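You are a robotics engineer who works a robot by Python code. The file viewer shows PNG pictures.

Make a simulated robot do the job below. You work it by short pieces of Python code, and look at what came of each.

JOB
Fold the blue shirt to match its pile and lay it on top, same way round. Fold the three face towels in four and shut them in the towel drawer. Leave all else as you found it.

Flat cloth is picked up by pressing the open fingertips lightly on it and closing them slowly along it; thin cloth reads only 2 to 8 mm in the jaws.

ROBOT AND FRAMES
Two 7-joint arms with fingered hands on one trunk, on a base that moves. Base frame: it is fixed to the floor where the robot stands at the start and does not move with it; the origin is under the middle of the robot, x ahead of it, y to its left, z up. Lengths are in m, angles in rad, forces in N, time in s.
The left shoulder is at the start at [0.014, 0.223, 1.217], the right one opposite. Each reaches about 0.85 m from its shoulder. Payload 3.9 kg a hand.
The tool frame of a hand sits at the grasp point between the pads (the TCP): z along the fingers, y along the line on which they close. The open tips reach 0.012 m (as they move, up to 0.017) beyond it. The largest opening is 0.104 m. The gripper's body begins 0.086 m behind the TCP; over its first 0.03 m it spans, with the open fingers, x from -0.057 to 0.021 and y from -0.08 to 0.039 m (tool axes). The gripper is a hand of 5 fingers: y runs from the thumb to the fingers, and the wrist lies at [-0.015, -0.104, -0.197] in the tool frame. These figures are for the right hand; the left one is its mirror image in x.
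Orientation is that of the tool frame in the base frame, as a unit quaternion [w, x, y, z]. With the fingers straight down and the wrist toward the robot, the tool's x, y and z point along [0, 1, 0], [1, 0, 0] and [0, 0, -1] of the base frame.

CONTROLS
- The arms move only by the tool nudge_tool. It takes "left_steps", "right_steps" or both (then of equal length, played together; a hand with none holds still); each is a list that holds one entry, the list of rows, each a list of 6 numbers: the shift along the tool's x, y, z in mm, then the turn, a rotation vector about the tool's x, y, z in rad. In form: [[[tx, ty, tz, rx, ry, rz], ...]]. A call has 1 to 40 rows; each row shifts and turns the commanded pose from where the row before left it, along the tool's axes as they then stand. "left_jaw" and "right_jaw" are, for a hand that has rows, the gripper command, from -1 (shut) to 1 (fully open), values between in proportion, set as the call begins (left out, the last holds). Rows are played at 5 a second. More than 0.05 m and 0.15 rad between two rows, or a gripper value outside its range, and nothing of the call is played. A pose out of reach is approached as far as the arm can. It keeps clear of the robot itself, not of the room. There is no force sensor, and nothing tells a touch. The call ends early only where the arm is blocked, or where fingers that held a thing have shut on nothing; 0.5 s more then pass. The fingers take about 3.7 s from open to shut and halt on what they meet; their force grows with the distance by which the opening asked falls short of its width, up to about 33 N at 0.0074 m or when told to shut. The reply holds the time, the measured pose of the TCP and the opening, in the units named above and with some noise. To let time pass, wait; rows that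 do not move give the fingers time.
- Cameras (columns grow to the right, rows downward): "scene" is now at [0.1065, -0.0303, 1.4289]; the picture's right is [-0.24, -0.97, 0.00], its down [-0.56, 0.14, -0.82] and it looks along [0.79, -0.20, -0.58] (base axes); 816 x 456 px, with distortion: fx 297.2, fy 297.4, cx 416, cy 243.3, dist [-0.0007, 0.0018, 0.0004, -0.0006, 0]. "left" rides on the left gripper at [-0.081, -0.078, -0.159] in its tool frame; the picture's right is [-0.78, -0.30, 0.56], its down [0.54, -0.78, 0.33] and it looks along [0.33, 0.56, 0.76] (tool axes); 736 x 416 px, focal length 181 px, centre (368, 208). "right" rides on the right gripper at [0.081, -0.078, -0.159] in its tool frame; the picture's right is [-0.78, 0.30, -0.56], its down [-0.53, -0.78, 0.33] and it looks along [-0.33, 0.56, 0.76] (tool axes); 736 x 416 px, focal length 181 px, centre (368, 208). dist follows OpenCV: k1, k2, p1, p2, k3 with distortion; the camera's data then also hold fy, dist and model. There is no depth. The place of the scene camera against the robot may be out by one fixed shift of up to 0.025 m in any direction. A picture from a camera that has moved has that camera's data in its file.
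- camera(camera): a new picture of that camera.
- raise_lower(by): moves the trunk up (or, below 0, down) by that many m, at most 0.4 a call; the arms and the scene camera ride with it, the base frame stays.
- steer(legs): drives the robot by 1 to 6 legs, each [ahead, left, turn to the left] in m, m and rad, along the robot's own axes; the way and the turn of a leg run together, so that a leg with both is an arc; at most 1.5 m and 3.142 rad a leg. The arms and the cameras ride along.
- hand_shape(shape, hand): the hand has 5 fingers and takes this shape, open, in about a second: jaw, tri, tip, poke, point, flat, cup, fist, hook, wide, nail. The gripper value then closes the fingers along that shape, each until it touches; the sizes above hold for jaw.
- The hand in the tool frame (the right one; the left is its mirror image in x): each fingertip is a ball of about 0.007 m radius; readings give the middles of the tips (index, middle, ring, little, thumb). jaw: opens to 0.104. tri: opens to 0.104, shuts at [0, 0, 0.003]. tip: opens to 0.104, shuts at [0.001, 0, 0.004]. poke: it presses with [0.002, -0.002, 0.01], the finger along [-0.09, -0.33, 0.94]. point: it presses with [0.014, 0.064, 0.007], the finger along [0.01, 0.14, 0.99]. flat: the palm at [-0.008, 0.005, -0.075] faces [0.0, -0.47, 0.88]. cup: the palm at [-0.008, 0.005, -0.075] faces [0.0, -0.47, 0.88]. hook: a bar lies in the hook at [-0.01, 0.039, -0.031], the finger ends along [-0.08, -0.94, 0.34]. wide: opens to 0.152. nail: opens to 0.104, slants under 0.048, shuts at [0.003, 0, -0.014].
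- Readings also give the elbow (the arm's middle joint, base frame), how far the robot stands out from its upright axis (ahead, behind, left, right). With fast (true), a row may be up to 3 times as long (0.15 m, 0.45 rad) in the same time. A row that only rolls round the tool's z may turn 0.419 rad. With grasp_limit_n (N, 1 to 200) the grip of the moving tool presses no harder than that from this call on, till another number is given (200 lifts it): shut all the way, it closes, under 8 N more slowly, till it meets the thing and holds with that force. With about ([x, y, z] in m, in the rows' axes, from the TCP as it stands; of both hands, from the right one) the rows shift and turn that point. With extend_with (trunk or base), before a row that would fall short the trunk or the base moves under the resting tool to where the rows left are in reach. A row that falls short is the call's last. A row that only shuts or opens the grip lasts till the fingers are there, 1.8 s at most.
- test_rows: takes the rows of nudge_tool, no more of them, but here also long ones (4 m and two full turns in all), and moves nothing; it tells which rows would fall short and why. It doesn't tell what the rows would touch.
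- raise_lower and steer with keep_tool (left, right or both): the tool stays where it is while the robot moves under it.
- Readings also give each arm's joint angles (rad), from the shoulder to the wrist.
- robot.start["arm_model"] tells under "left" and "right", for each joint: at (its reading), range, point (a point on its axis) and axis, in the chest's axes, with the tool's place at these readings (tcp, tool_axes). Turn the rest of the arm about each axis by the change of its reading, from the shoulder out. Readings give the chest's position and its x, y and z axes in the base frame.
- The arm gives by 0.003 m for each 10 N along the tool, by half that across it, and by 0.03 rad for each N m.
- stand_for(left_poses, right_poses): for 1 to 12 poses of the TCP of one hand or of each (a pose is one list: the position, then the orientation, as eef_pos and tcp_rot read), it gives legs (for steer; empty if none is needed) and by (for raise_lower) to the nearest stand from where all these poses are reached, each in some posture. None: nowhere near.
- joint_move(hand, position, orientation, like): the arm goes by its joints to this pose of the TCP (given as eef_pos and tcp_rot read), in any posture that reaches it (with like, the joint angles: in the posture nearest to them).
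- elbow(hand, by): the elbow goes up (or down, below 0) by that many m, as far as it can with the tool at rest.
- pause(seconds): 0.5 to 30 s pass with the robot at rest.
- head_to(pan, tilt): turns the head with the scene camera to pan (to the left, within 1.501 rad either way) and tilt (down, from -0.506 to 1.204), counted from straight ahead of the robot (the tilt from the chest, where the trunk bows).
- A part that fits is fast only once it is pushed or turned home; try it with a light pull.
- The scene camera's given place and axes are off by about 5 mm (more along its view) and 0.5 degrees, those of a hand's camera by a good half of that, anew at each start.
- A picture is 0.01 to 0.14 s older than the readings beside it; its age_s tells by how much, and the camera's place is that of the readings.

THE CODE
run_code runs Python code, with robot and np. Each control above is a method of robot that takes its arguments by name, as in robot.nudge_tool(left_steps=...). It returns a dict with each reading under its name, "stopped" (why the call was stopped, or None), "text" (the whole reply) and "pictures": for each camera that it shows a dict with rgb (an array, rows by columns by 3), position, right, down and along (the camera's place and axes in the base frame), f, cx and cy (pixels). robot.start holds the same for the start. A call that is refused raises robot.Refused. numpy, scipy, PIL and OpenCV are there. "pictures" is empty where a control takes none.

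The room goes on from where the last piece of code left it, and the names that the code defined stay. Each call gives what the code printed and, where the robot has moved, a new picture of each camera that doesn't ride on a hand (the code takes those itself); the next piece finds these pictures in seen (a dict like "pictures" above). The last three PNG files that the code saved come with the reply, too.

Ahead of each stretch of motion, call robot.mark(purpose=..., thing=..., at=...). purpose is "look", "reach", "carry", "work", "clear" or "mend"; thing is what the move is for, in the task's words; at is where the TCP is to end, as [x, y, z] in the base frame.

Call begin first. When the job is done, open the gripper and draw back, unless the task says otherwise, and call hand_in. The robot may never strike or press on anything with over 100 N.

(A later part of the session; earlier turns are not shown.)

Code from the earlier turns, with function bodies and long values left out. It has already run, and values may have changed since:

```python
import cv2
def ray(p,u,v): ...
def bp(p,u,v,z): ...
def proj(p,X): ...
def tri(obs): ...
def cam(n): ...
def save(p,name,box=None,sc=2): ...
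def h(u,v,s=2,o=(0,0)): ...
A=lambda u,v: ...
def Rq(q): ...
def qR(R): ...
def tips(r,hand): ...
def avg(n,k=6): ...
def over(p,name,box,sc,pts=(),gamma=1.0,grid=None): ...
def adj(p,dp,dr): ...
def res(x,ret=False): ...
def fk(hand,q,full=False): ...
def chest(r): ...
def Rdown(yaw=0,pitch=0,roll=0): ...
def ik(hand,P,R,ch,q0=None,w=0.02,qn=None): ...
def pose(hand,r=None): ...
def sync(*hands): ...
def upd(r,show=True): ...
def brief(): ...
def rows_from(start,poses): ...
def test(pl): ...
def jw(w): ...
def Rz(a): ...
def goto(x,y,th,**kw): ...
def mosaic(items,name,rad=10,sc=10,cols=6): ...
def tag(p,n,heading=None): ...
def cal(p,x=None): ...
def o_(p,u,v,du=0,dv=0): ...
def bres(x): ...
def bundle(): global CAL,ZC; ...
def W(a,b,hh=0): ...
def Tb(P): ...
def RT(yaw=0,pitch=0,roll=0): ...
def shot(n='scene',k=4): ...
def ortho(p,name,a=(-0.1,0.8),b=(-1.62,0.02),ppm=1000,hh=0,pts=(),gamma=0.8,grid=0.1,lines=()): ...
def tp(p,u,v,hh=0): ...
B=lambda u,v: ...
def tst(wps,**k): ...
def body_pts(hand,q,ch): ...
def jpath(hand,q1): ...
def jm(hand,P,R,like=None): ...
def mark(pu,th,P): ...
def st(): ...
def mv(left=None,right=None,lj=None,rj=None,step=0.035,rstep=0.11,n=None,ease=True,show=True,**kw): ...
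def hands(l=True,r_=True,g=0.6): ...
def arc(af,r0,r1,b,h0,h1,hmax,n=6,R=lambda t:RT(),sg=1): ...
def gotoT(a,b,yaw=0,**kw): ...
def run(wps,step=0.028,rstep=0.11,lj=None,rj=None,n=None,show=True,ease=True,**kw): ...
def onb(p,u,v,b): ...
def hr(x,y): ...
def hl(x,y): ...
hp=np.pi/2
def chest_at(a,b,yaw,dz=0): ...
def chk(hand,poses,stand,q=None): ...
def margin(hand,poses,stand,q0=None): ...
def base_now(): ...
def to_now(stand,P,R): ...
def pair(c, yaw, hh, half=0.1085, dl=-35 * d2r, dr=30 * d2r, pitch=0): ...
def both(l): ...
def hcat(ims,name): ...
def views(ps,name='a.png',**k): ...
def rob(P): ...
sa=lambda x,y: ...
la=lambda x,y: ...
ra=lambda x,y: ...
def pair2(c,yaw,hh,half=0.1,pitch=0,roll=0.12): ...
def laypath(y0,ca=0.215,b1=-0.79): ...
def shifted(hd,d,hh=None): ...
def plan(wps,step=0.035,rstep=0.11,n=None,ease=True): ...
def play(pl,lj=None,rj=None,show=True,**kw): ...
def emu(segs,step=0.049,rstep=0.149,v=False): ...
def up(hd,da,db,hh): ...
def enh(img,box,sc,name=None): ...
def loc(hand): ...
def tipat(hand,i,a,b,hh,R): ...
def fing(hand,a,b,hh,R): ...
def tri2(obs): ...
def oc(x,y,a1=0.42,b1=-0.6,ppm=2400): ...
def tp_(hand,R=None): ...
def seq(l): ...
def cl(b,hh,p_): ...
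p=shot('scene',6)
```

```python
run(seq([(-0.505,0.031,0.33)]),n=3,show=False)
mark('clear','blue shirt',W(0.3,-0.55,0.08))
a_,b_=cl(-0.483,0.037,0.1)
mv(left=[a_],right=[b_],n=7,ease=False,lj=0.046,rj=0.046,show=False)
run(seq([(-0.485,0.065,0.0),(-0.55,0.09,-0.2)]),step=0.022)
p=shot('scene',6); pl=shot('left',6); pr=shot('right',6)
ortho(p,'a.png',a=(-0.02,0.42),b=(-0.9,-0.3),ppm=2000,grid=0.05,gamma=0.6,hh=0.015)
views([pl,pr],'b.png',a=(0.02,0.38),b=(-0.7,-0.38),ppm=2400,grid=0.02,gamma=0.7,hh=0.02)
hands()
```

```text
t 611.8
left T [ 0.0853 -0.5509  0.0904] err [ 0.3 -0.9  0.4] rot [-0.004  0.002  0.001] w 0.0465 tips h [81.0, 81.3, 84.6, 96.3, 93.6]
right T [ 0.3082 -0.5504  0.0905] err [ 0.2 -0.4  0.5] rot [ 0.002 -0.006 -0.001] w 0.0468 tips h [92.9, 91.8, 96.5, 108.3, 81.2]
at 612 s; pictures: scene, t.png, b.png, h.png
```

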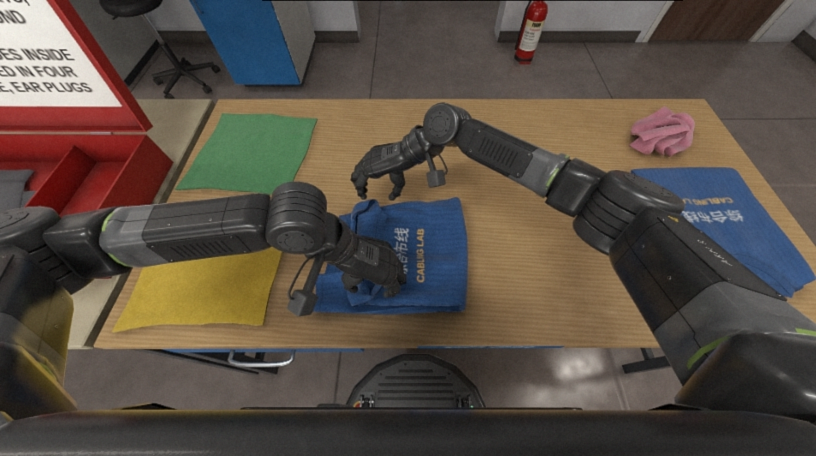

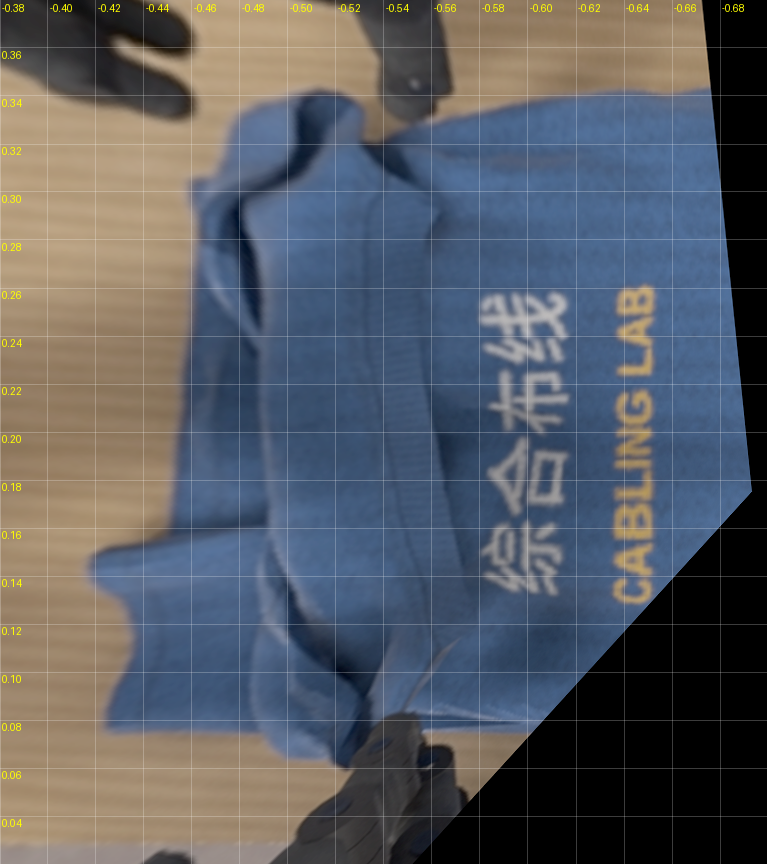

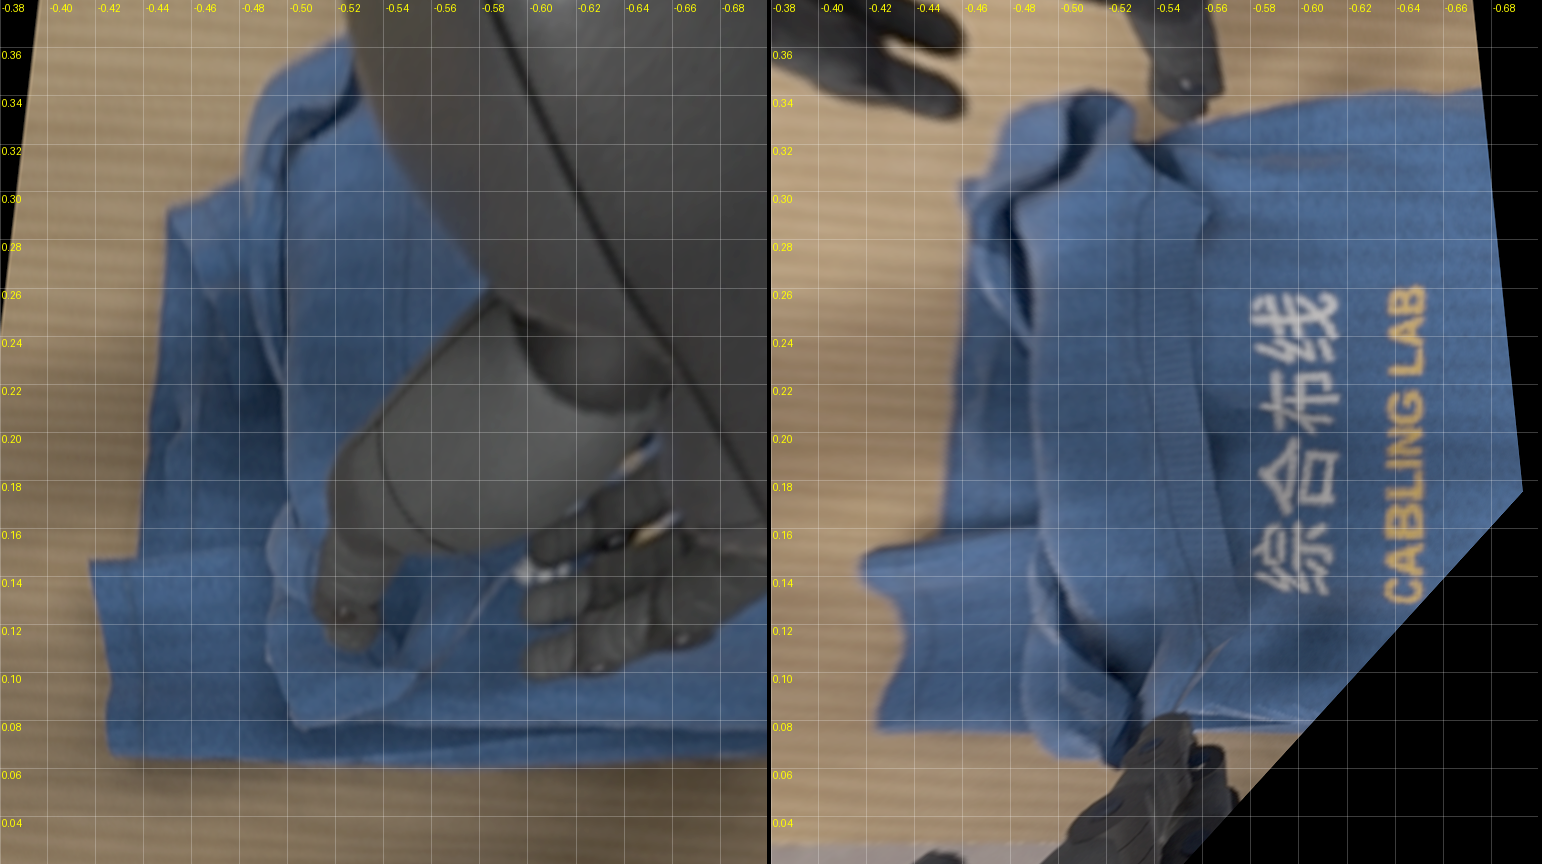

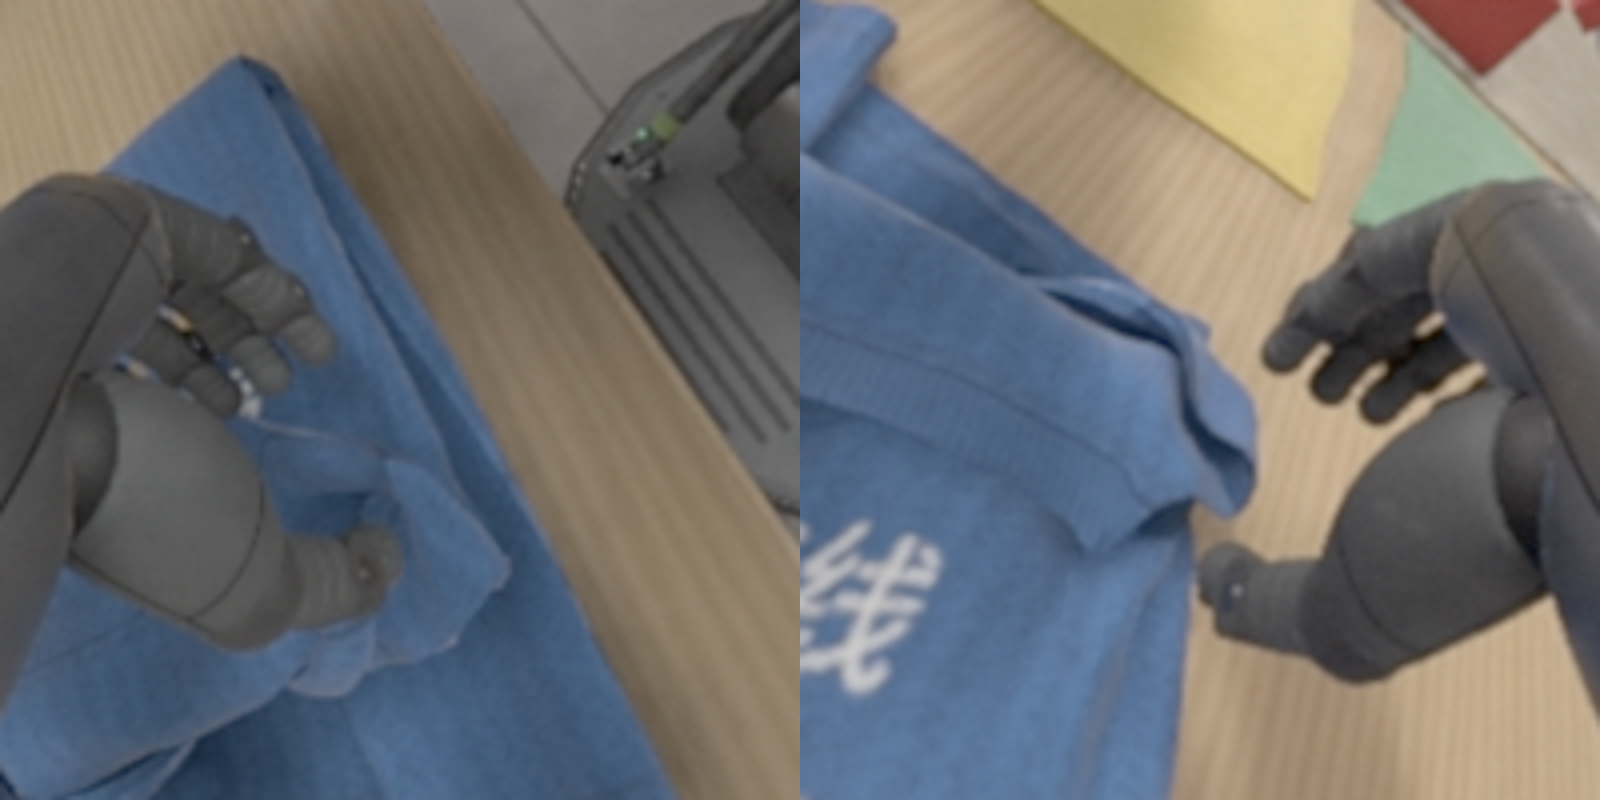

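```python
import re
def proj(pp,X):
    d=np.asarray(X,float)-np.array(pp['position']); x=d@np.array(pp['right']); y=d@np.array(pp['down']); z=d@np.array(pp['along'])
    x=x/z;y=y/z
    if 'dist' in pp and pp['dist'] is not None:
        k1,k2,p1,p2,k3=pp['dist']; r2=x*x+y*y; f=1+k1*r2+k2*r2**2+k3*r2**3
        x,y=x*f+2*p1*x*y+p2*(r2+2*x*x),y*f+p1*(r2+2*y*y)+2*p2*x*y
    return np.stack([pp['cx']+pp['f']*x,pp['cy']+pp.get('fy',pp['f'])*y],-1)
def patch(pp,a0,a1,b0,b1,hh,ppm=1500):
    A,B=np.meshgrid(np.arange(a1,a0,-1/ppm),np.arange(b1,b0,-1/ppm),indexing='ij')
    o=W(0,0,hh); X=o+A[...,None]*(W(1,0,hh)-o)+B[...,None]*(W(0,1,hh)-o)
    uv=proj(pp,X).astype(np.float32)
    return cv2.remap(pp['rgb'].astype(np.float32),uv[...,0],uv[...,1],cv2.INTER_LINEAR)
def hsweep(p1,p2,box,hs=np.arange(-0.01,0.06,0.002)):
    out=[]
    for hh in hs:
        x=patch(p1,*box,hh)[...,0]; y=patch(p2,*box,hh)[...,0]
        x=cv2.GaussianBlur(x,(0,0),2);y=cv2.GaussianBlur(y,(0,0),3)
        out.append(np.corrcoef(x.ravel(),y.ravel())[0,1])
    i=int(np.argmax(out)); return round(float(hs[i]),3),round(out[i],2)
print(hsweep(p,pr,(0.21,0.28,-0.67,-0.6)),hsweep(p,pr,(0.16,0.22,-0.67,-0.62)),hsweep(p,pr,(0.22,0.27,-0.625,-0.59)))
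print('near tip',tri2([(pl,0.142,-0.592,0.02),(pr,0.12,-0.573,0.02)]),'corner',tri2([(pl,0.10,-0.555,0.02),(pr,0.062,-0.527,0.02)]))
print('hem corner',tri2([(pl,0.293,-0.45,0.02),(pr,0.305,-0.46,0.02)]))
ortho(p,'a.png',a=(0.02,0.4),b=(-0.8,-0.38),ppm=2400,grid=0.02,gamma=0.6,hh=0.02)
```

```text
(0.03, np.float64(0.86)) (0.026, np.float64(0.9)) (0.032, np.float64(0.86))
near tip (array([ 0.131, -0.583,  0.042]), [0.0015, 0.0015]) corner (array([ 0.088, -0.548,  0.052]), [0.0007, 0.0007])
hem corner (array([ 0.31 , -0.447,  0.006]), [0.0002, 0.0002])
at 612 s; pictures: a.png
```

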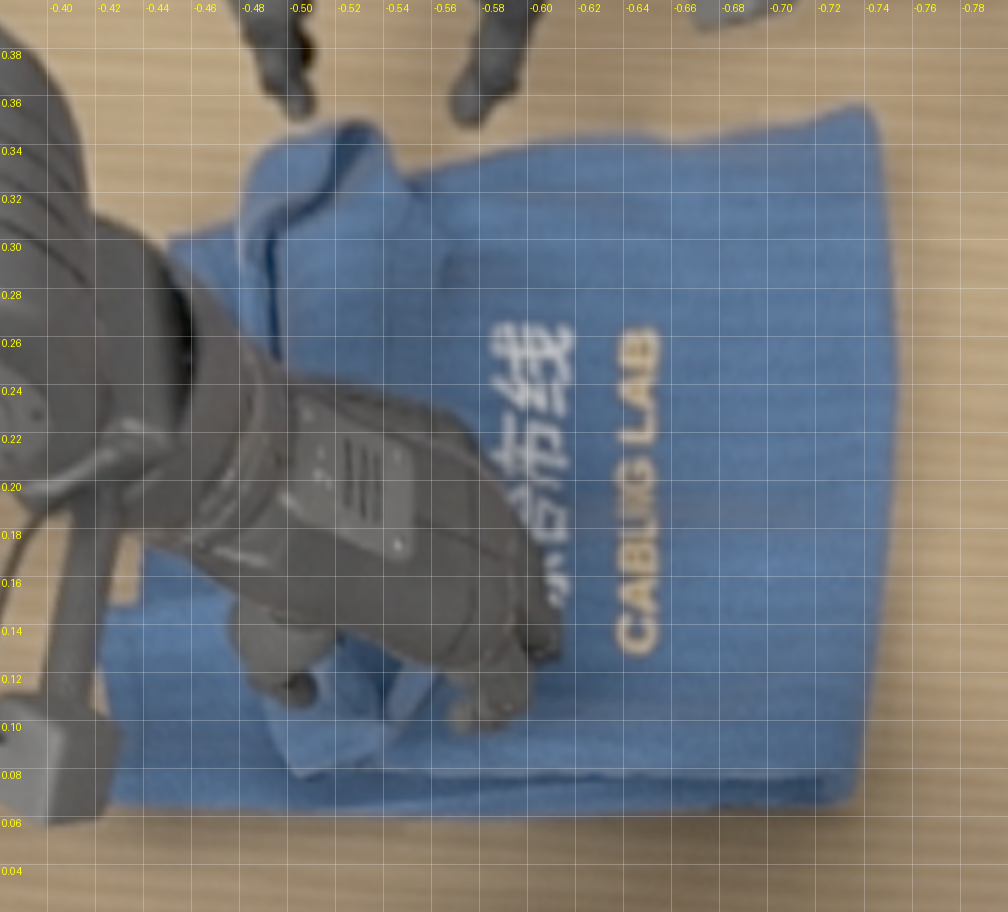

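```python
RLs=RT(-hp,0.38); RRs=RT(hp,-0.38)
def sw2(l): return {'left':[tipat('left',1,0.115,b,hh,RLs) for b,hh in l],'right':[tipat('right',4,0.285,b+0.008,hh,RRs) for b,hh in l]}
mark('work','blue shirt',W(0.29,-0.37,0.06))
run(sw2([(-0.603,0.06),(-0.605,0.036),(-0.56,0.034),(-0.49,0.029)]),step=0.016)
p=shot('scene',6); pr=shot('right',6)
ortho(p,'a.png',a=(0.02,0.4),b=(-0.8,-0.34),ppm=2400,grid=0.02,gamma=0.6,hh=0.02)
hands()
```

```text
t 614.7
left T [ 0.1042 -0.465   0.045 ] err [-0.2 -0.8  0.4] rot [-0.002 -0.003  0.002] w 0.0465 tips h [30.4, 30.9, 33.9, 45.0, 53.7]
right T [ 0.2851 -0.4539  0.0435] err [ 0.2  0.  -0. ] rot [ 0.001 -0.    -0.002] w 0.0468 tips h [51.2, 50.0, 54.7, 66.0, 29.1]
at 617 s; pictures: scene, a.png, h.png
```

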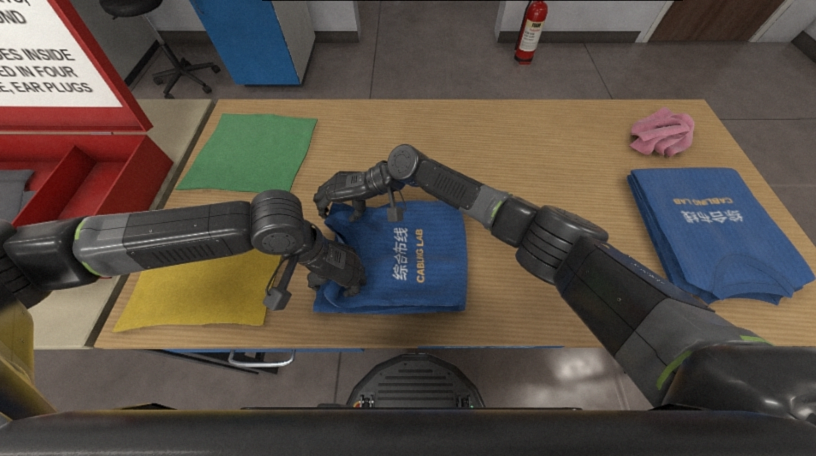

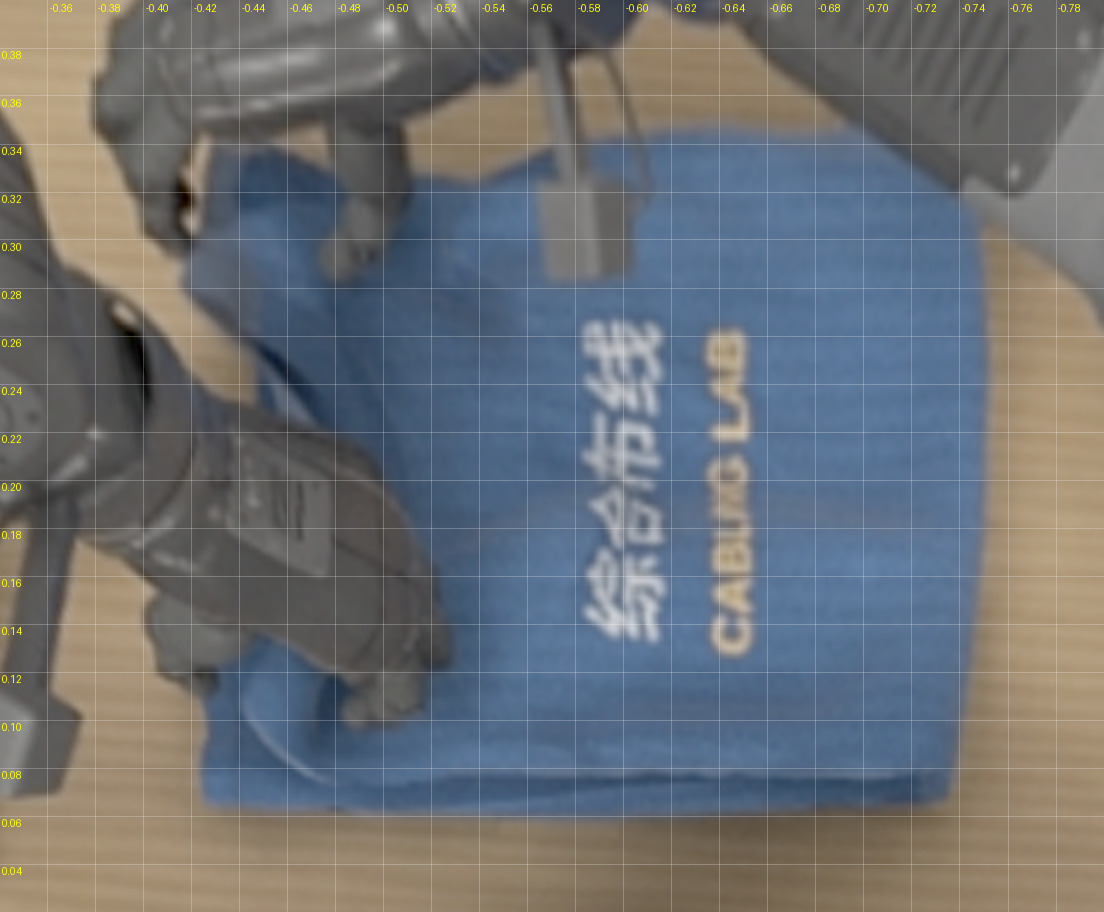

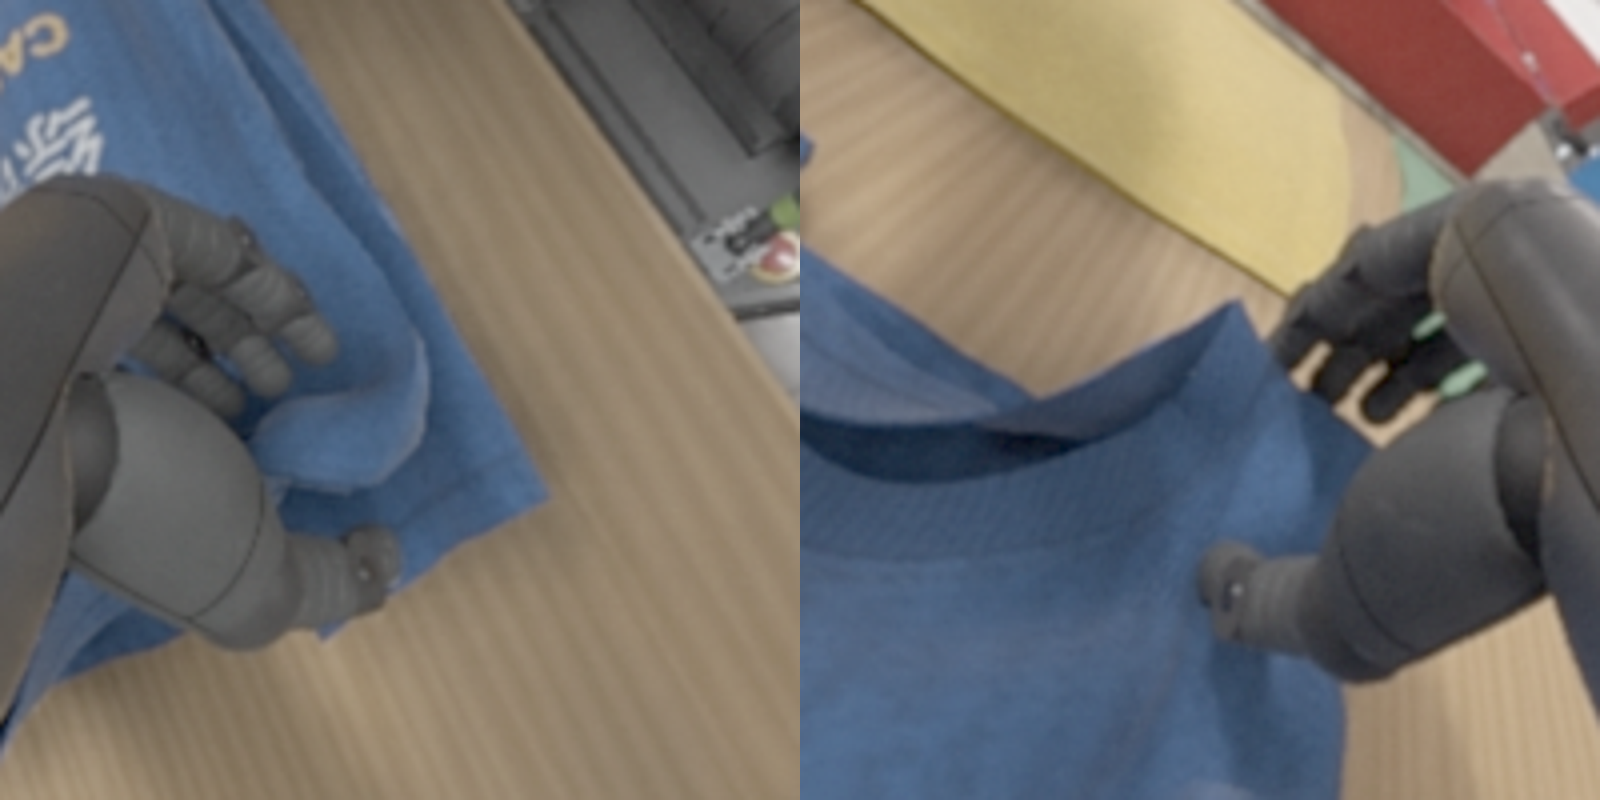

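```python
s_=sw2([(-0.44,0.026),(-0.395,0.024),(-0.38,0.055)])
s_['left'].append((W(0.13,-0.40,0.10),RT(-1.0,0.15))); s_['right'].append((W(0.27,-0.55,0.12),RT(0.9,-0.1)))
run(s_,step=0.022)
p=shot('scene',6); pr=shot('right',6); pl=shot('left',6)
ortho(p,'a.png',a=(0.02,0.4),b=(-0.8,-0.34),ppm=2400,grid=0.02,gamma=0.6,hh=0.015)
ortho(pr,'b.png',a=(0.02,0.4),b=(-0.8,-0.34),ppm=2400,grid=0.02,gamma=0.6,hh=0.015)
ortho(pl,'c.png',a=(0.02,0.4),b=(-0.8,-0.34),ppm=2400,grid=0.02,gamma=0.6,hh=0.015)
```

```text
t 621.9
left T [ 0.1303 -0.4002  0.0997] err [ 0.3 -0.2 -0.3] rot [-0.001 -0.002 -0.004] w 0.0465 tips h [91.7, 92.0, 95.4, 107.3, 101.4]
right T [ 0.27   -0.5499  0.1198] err [-0.   0.1 -0.2] rot [ 0.001 -0.    -0.003] w 0.0468 tips h [119.1, 118.0, 122.5, 134.3, 113.6]
at 622 s; pictures: scene, a.png, b.png, c.png
```

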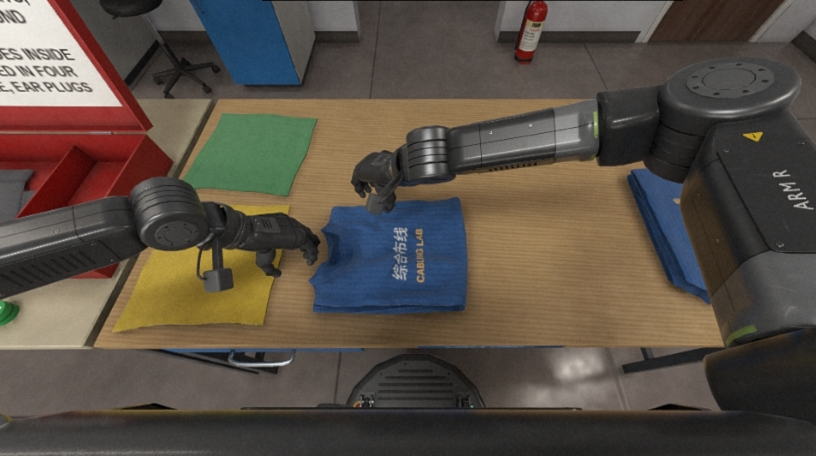

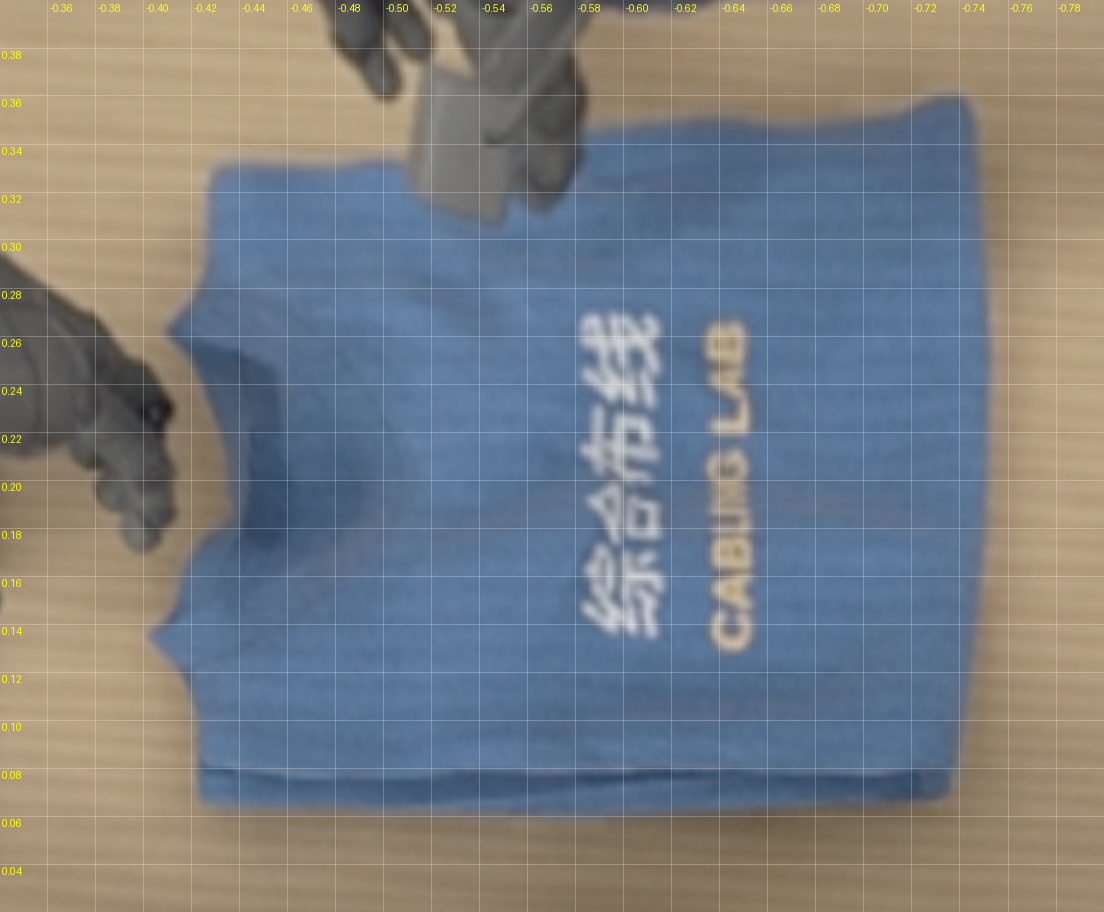

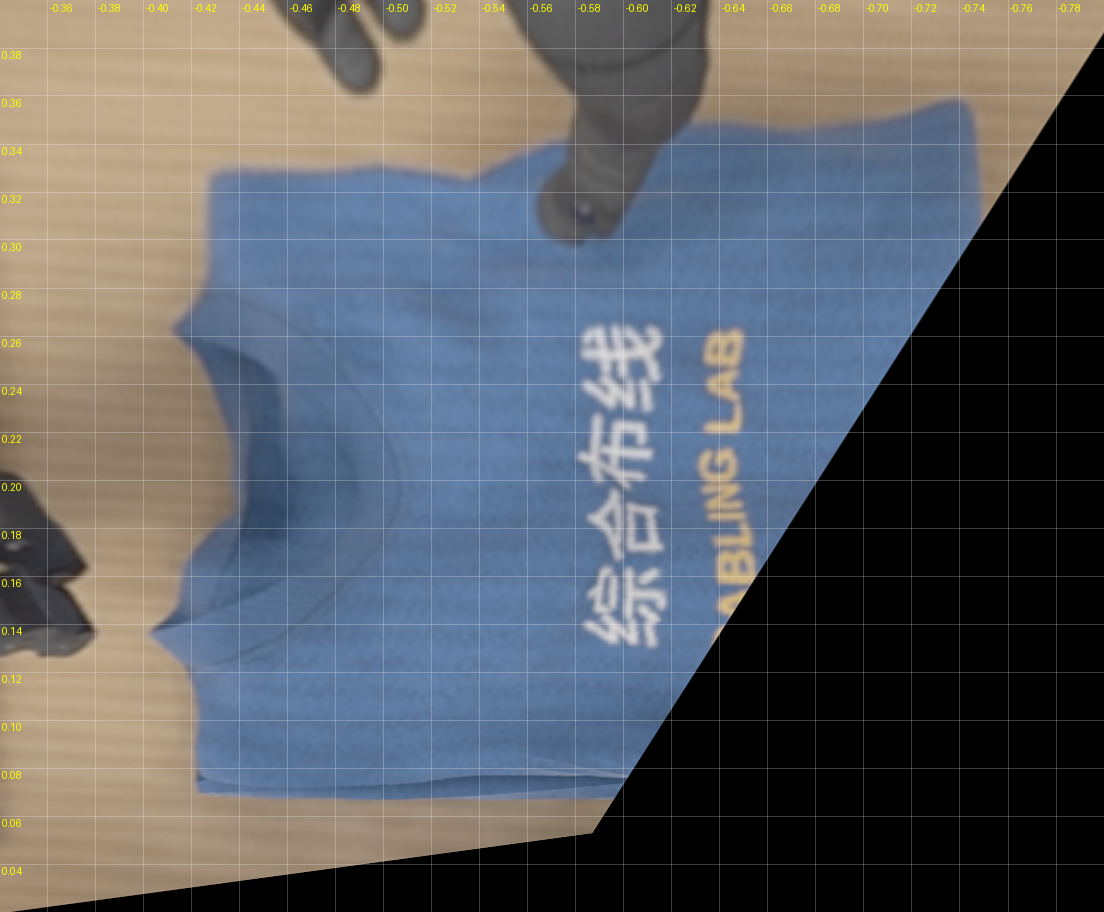

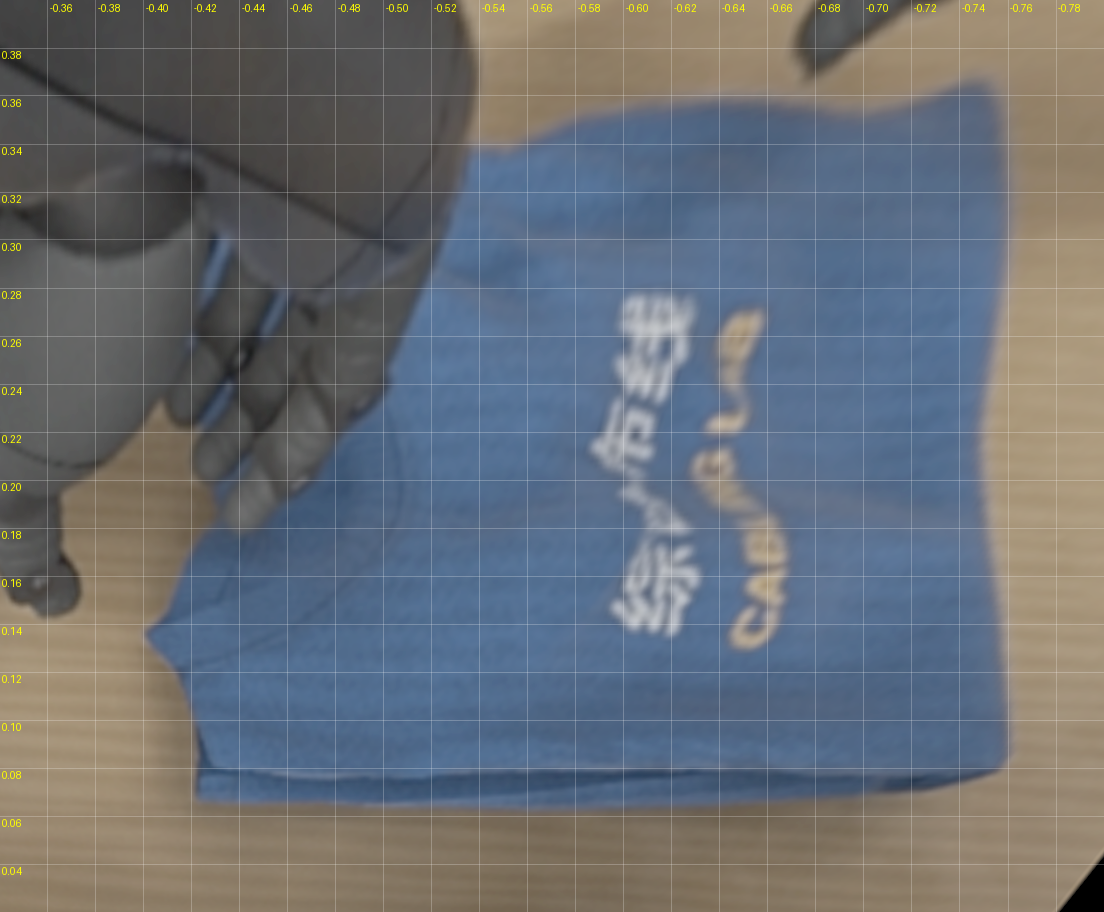

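```python
def rotp(t,hl,hr,yl0=-hp,yr0=-0.17):
    th=t*hp; s=t**1.6
    C=np.array([0.2+(0.075-0.2)*s,-0.58+(-0.62+0.58)*t]); M=np.array([[np.cos(th),-np.sin(th)],[np.sin(th),np.cos(th)]])
    L=C+M@np.array([0.102,-0.01]); R_=C+M@np.array([-0.098,-0.01])
    return (W(L[0],L[1],hl),RT(yl0+th)),(W(R_[0],R_[1],hr),RT(yr0+th))
def rots(ts,hl,hr,**k):
    a=[rotp(t,hl,hr,**k) for t in ts]; return {'left':[x[0] for x in a],'right':[x[1] for x in a]}
def cat(*ds): return {k:sum([d[k] for d in ds],[]) for k in ds[0]}
via={'left':[(W(0.2,-0.42,0.09),RT(-1.2))],'right':[(W(0.17,-0.66,0.11),RT(0.4))]}
for stand in [(-0.185,-0.63,0),(-0.22,-0.63,0),(-0.25,-0.63,0)]:
  for yl0,yr0 in [(-hp,-0.17),(-1.3,0.0)]:
    k=dict(yl0=yl0,yr0=yr0)
    print(stand,k,emu([(stand,cat(via,rots([0],0.06,0.06,**k),rots(np.linspace(0,1,7),0.02,0.016,**k)))]))
```

```text
(-0.185, -0.63, 0) {'yl0': -1.5707963267948966, 'yr0': -0.17} (19, 'every row is in reach')
(-0.185, -0.63, 0) {'yl0': -1.3, 'yr0': 0.0} (19, 'every row is in reach')
(-0.22, -0.63, 0) {'yl0': -1.5707963267948966, 'yr0': -0.17} (19, 'every row is in reach')
(-0.22, -0.63, 0) {'yl0': -1.3, 'yr0': 0.0} (19, 'every row is in reach')
(-0.25, -0.63, 0) {'yl0': -1.5707963267948966, 'yr0': -0.17} (19, 'every row is in reach')
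(-0.25, -0.63, 0) {'yl0': -1.3, 'yr0': 0.0} (19, 'every row is in reach')
at 622 s; pictures: scene
```

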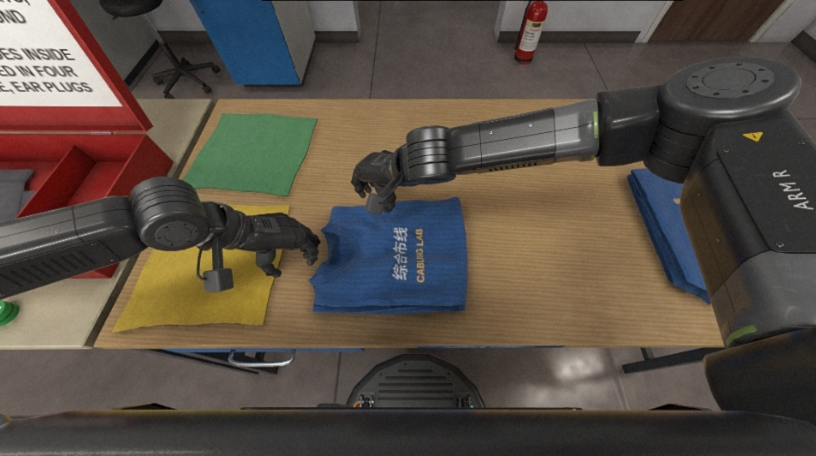

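```python
k=dict(yl0=-1.45,yr0=-0.1)
mark('reach','blue shirt',rotp(0,0.02,0.016,**k)[0][0])
gotoT(-0.245,-0.63,0); sync()
run(cat({'left':[(W(0.19,-0.42,0.09),RT(-1.2))],'right':[(W(0.15,-0.64,0.10),RT(0.4))]},rots([0],0.06,0.06,**k)),step=0.025,lj=0,rj=0,show=False)
run(rots([0],0.022,0.018,**k),n=5)
p=shot('scene',4)
ortho(p,'a.png',a=(0.02,0.4),b=(-0.8,-0.34),ppm=2000,grid=0.02,gamma=0.6,hh=0.015)
hands()
```

```text
t 623.5 stopped None base [0.405, -0.8064, -0.063] chest [0.3806, -0.8021, 1.2181] out [0.52, 0.35, 0.6, 0.37]
  left [0.7346, -0.5906, 0.8839] w 0.0465 err [0. 0. 0.] q [1.063, 1.311, -1.461, 2.248, 1.227, -0.853, -0.035] el [0.543, -0.278, 1.169]
  right [0.866, -0.7479, 0.9042] w 0.0468 err [0. 0. 0.] q [1.529, 0.298, -1.908, 1.705, 0.857, -0.648, 0.915] el [0.719, -1.126, 1.194]
robot T [-0.2474 -0.6335] -0.003500000000000003
t 629.4
left T [ 0.303  -0.589   0.0221] err [1.  1.  0.1] rot [ 0.002 -0.002  0.001] w 0.0 tips h [17.7, 19.5, 21.0, 33.2, 23.3]
right T [ 0.1026 -0.5897  0.0184] err [0.6 0.3 0.4] rot [ 0.     0.006 -0.005] w 0.0 tips h [15.8, 15.8, 17.1, 31.0, 20.1]
at 637 s; pictures: scene, a.png, h.png
```

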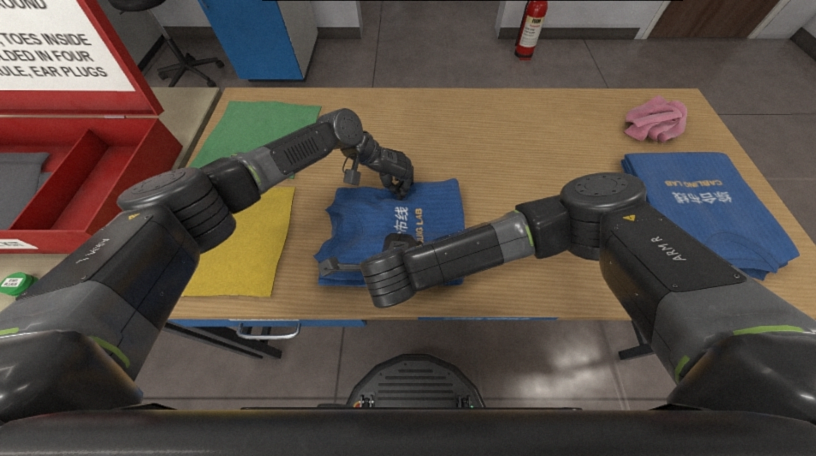

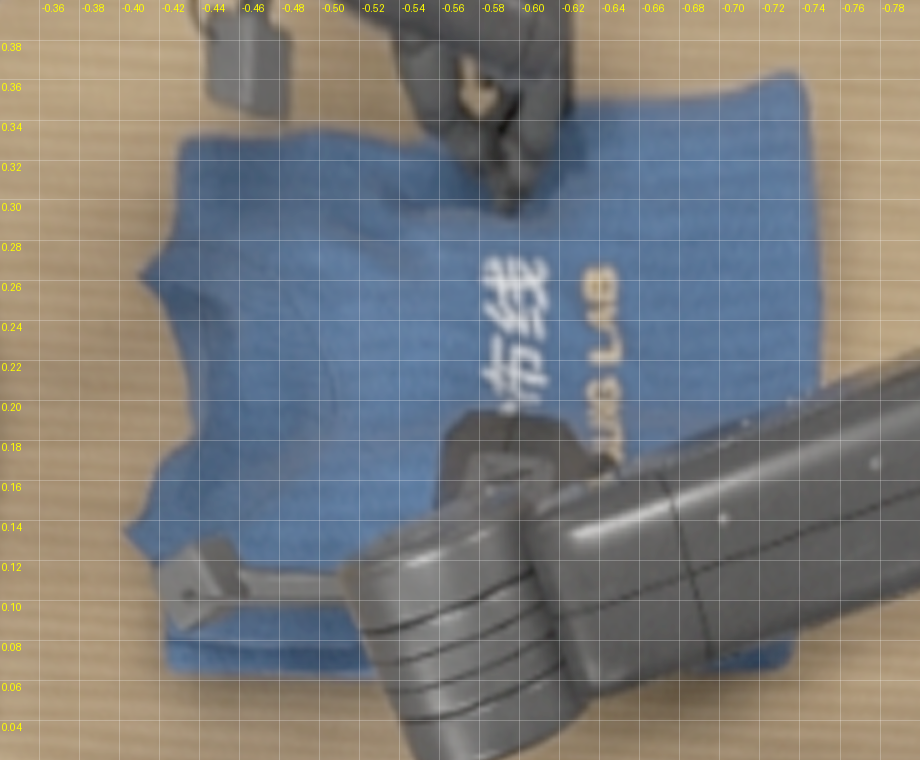

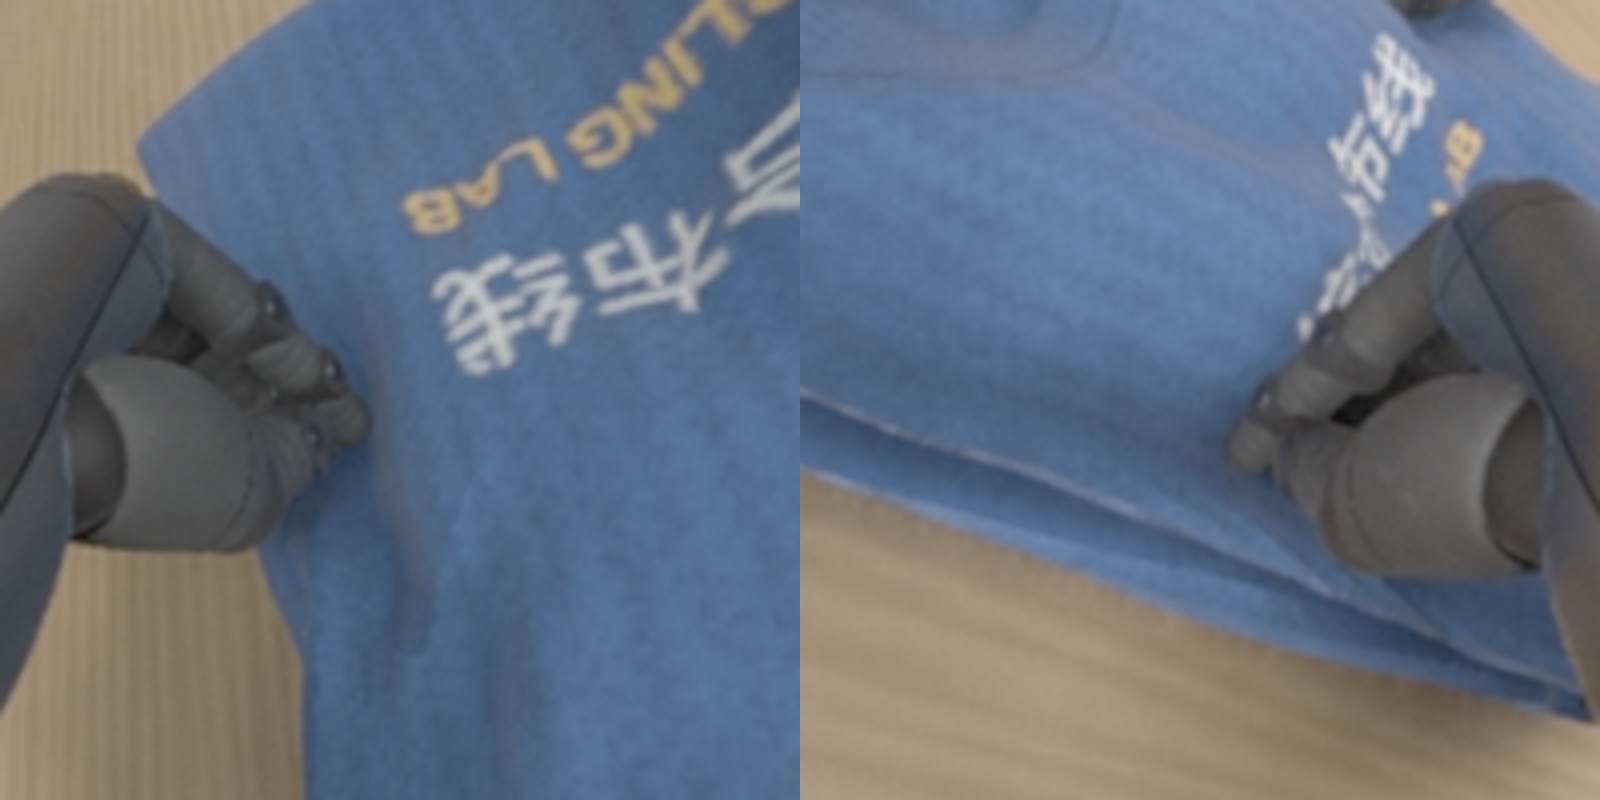

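```python
mark('carry','blue shirt',rotp(1,0.017,0.014,**k)[0][0])
run(rots([0],0.017,0.014,**k),n=2)
eL=Tb(pose('left')[0])[2]; eR=Tb(pose('right')[0])[2]
hl=min(0.0175,max(eL-0.0022,0.0145)); hr=min(0.015,max(eR-0.0022,0.012)); print(hl,hr)
run(rots([0.02,0.12,0.24,0.36],hl,hr,**k),step=0.012,rstep=0.08)
p=shot('scene',4)
ortho(p,'a.png',a=(-0.1,0.45),b=(-0.86,-0.3),ppm=1700,grid=0.05,gamma=0.6,hh=0.015)
hands()
```

```text
t 639.0
left T [ 0.3034 -0.5897  0.0182] err [1.4 0.3 1.2] rot [ 0.002 -0.002  0.001] w 0.0 tips h [13.8, 15.6, 17.1, 29.3, 19.4]
right T [ 0.1026 -0.5895  0.0155] err [0.6 0.5 1.5] rot [ 0.003  0.005 -0.003] w 0.0 tips h [12.9, 12.9, 15.1, 28.0, 17.6]
0.016000000000000215 0.01330000000000018
t 642.2
left T [ 0.2688 -0.5482  0.0174] err [1.7 0.  1.4] rot [-0.005 -0.004  0.002] w 0.0 tips h [13.0, 14.8, 16.2, 28.4, 18.6]
right T [ 0.0993 -0.6546  0.0155] err [1.1 0.8 2.2] rot [ 0.002 -0.001 -0.003] w 0.0 tips h [12.9, 12.9, 15.2, 28.1, 17.6]
at 650 s; pictures: scene, a.png, h.png
```

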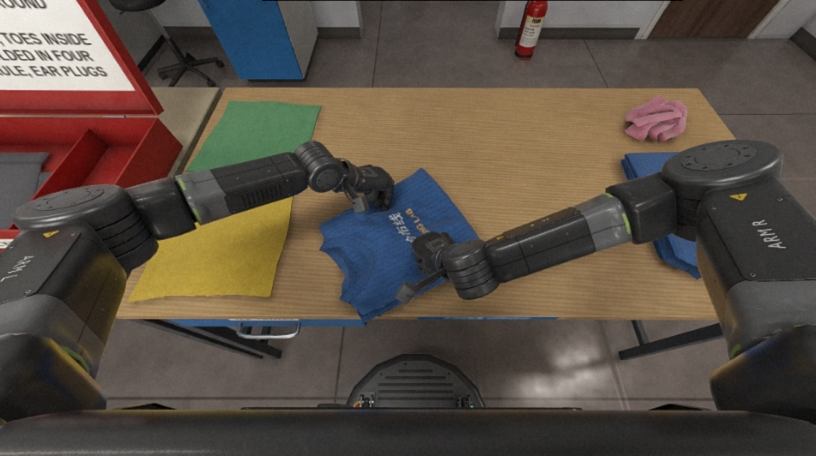

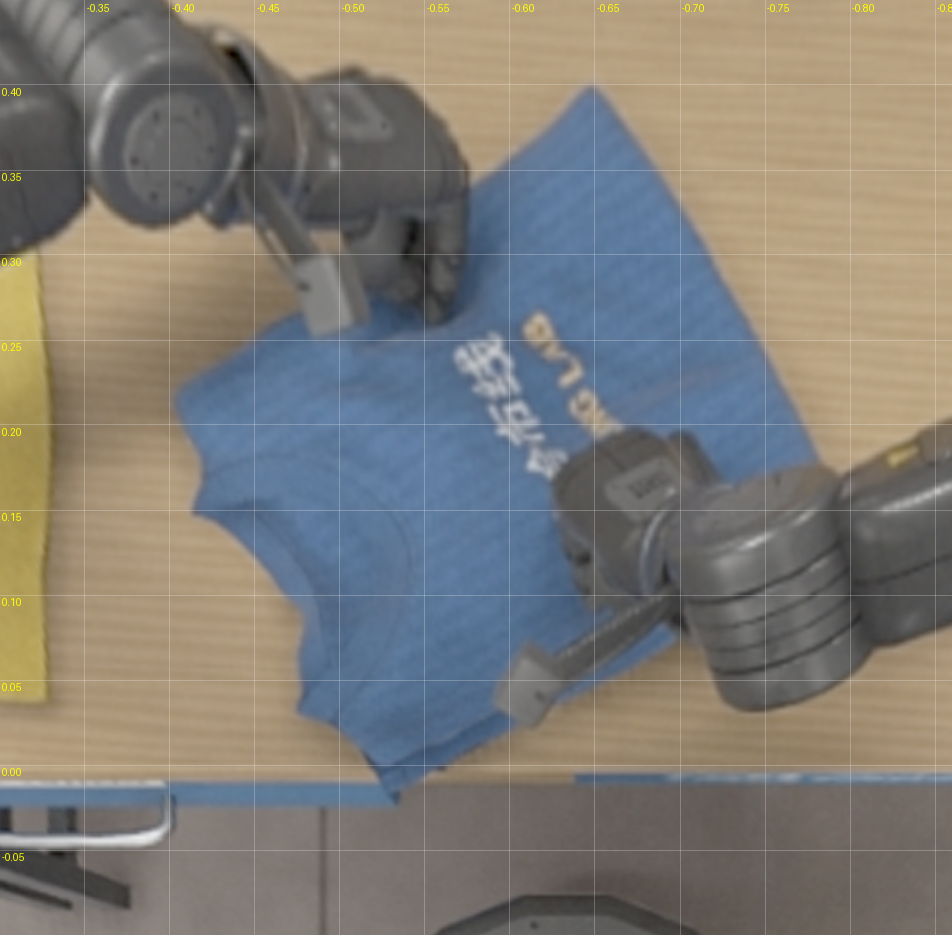

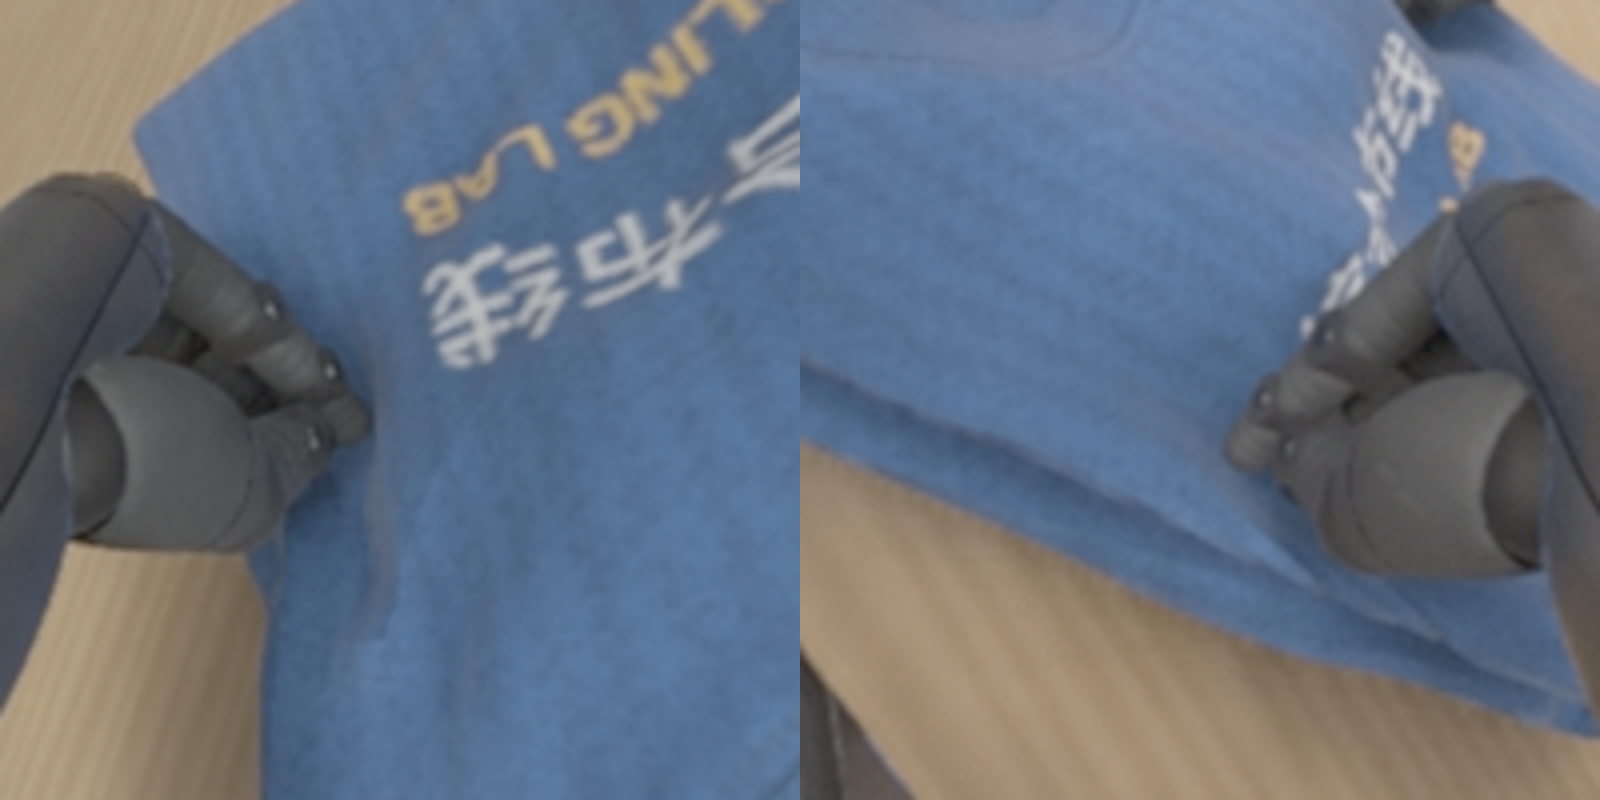

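```python
run(rots([0.48,0.6,0.72,0.84,0.94,1.03],hl,hr,**k),step=0.013,rstep=0.08)
p=shot('scene',6)
ortho(p,'a.png',a=(-0.15,0.35),b=(-0.88,-0.36),ppm=2000,grid=0.05,gamma=0.6,hh=0.015)
hands()
```

```text
t 658.5
left T [ 0.0747 -0.5193  0.0172] err [ 0.6 -0.4  1.2] rot [-0.004  0.001  0.002] w 0.0 tips h [12.8, 14.5, 15.9, 28.0, 18.4]
right T [ 0.0847 -0.7188  0.0153] err [ 1.1 -0.2  2. ] rot [ 0.002 -0.    -0.004] w 0.0 tips h [12.7, 12.7, 15.0, 27.9, 17.4]
at 668 s; pictures: scene, a.png, h.png
```

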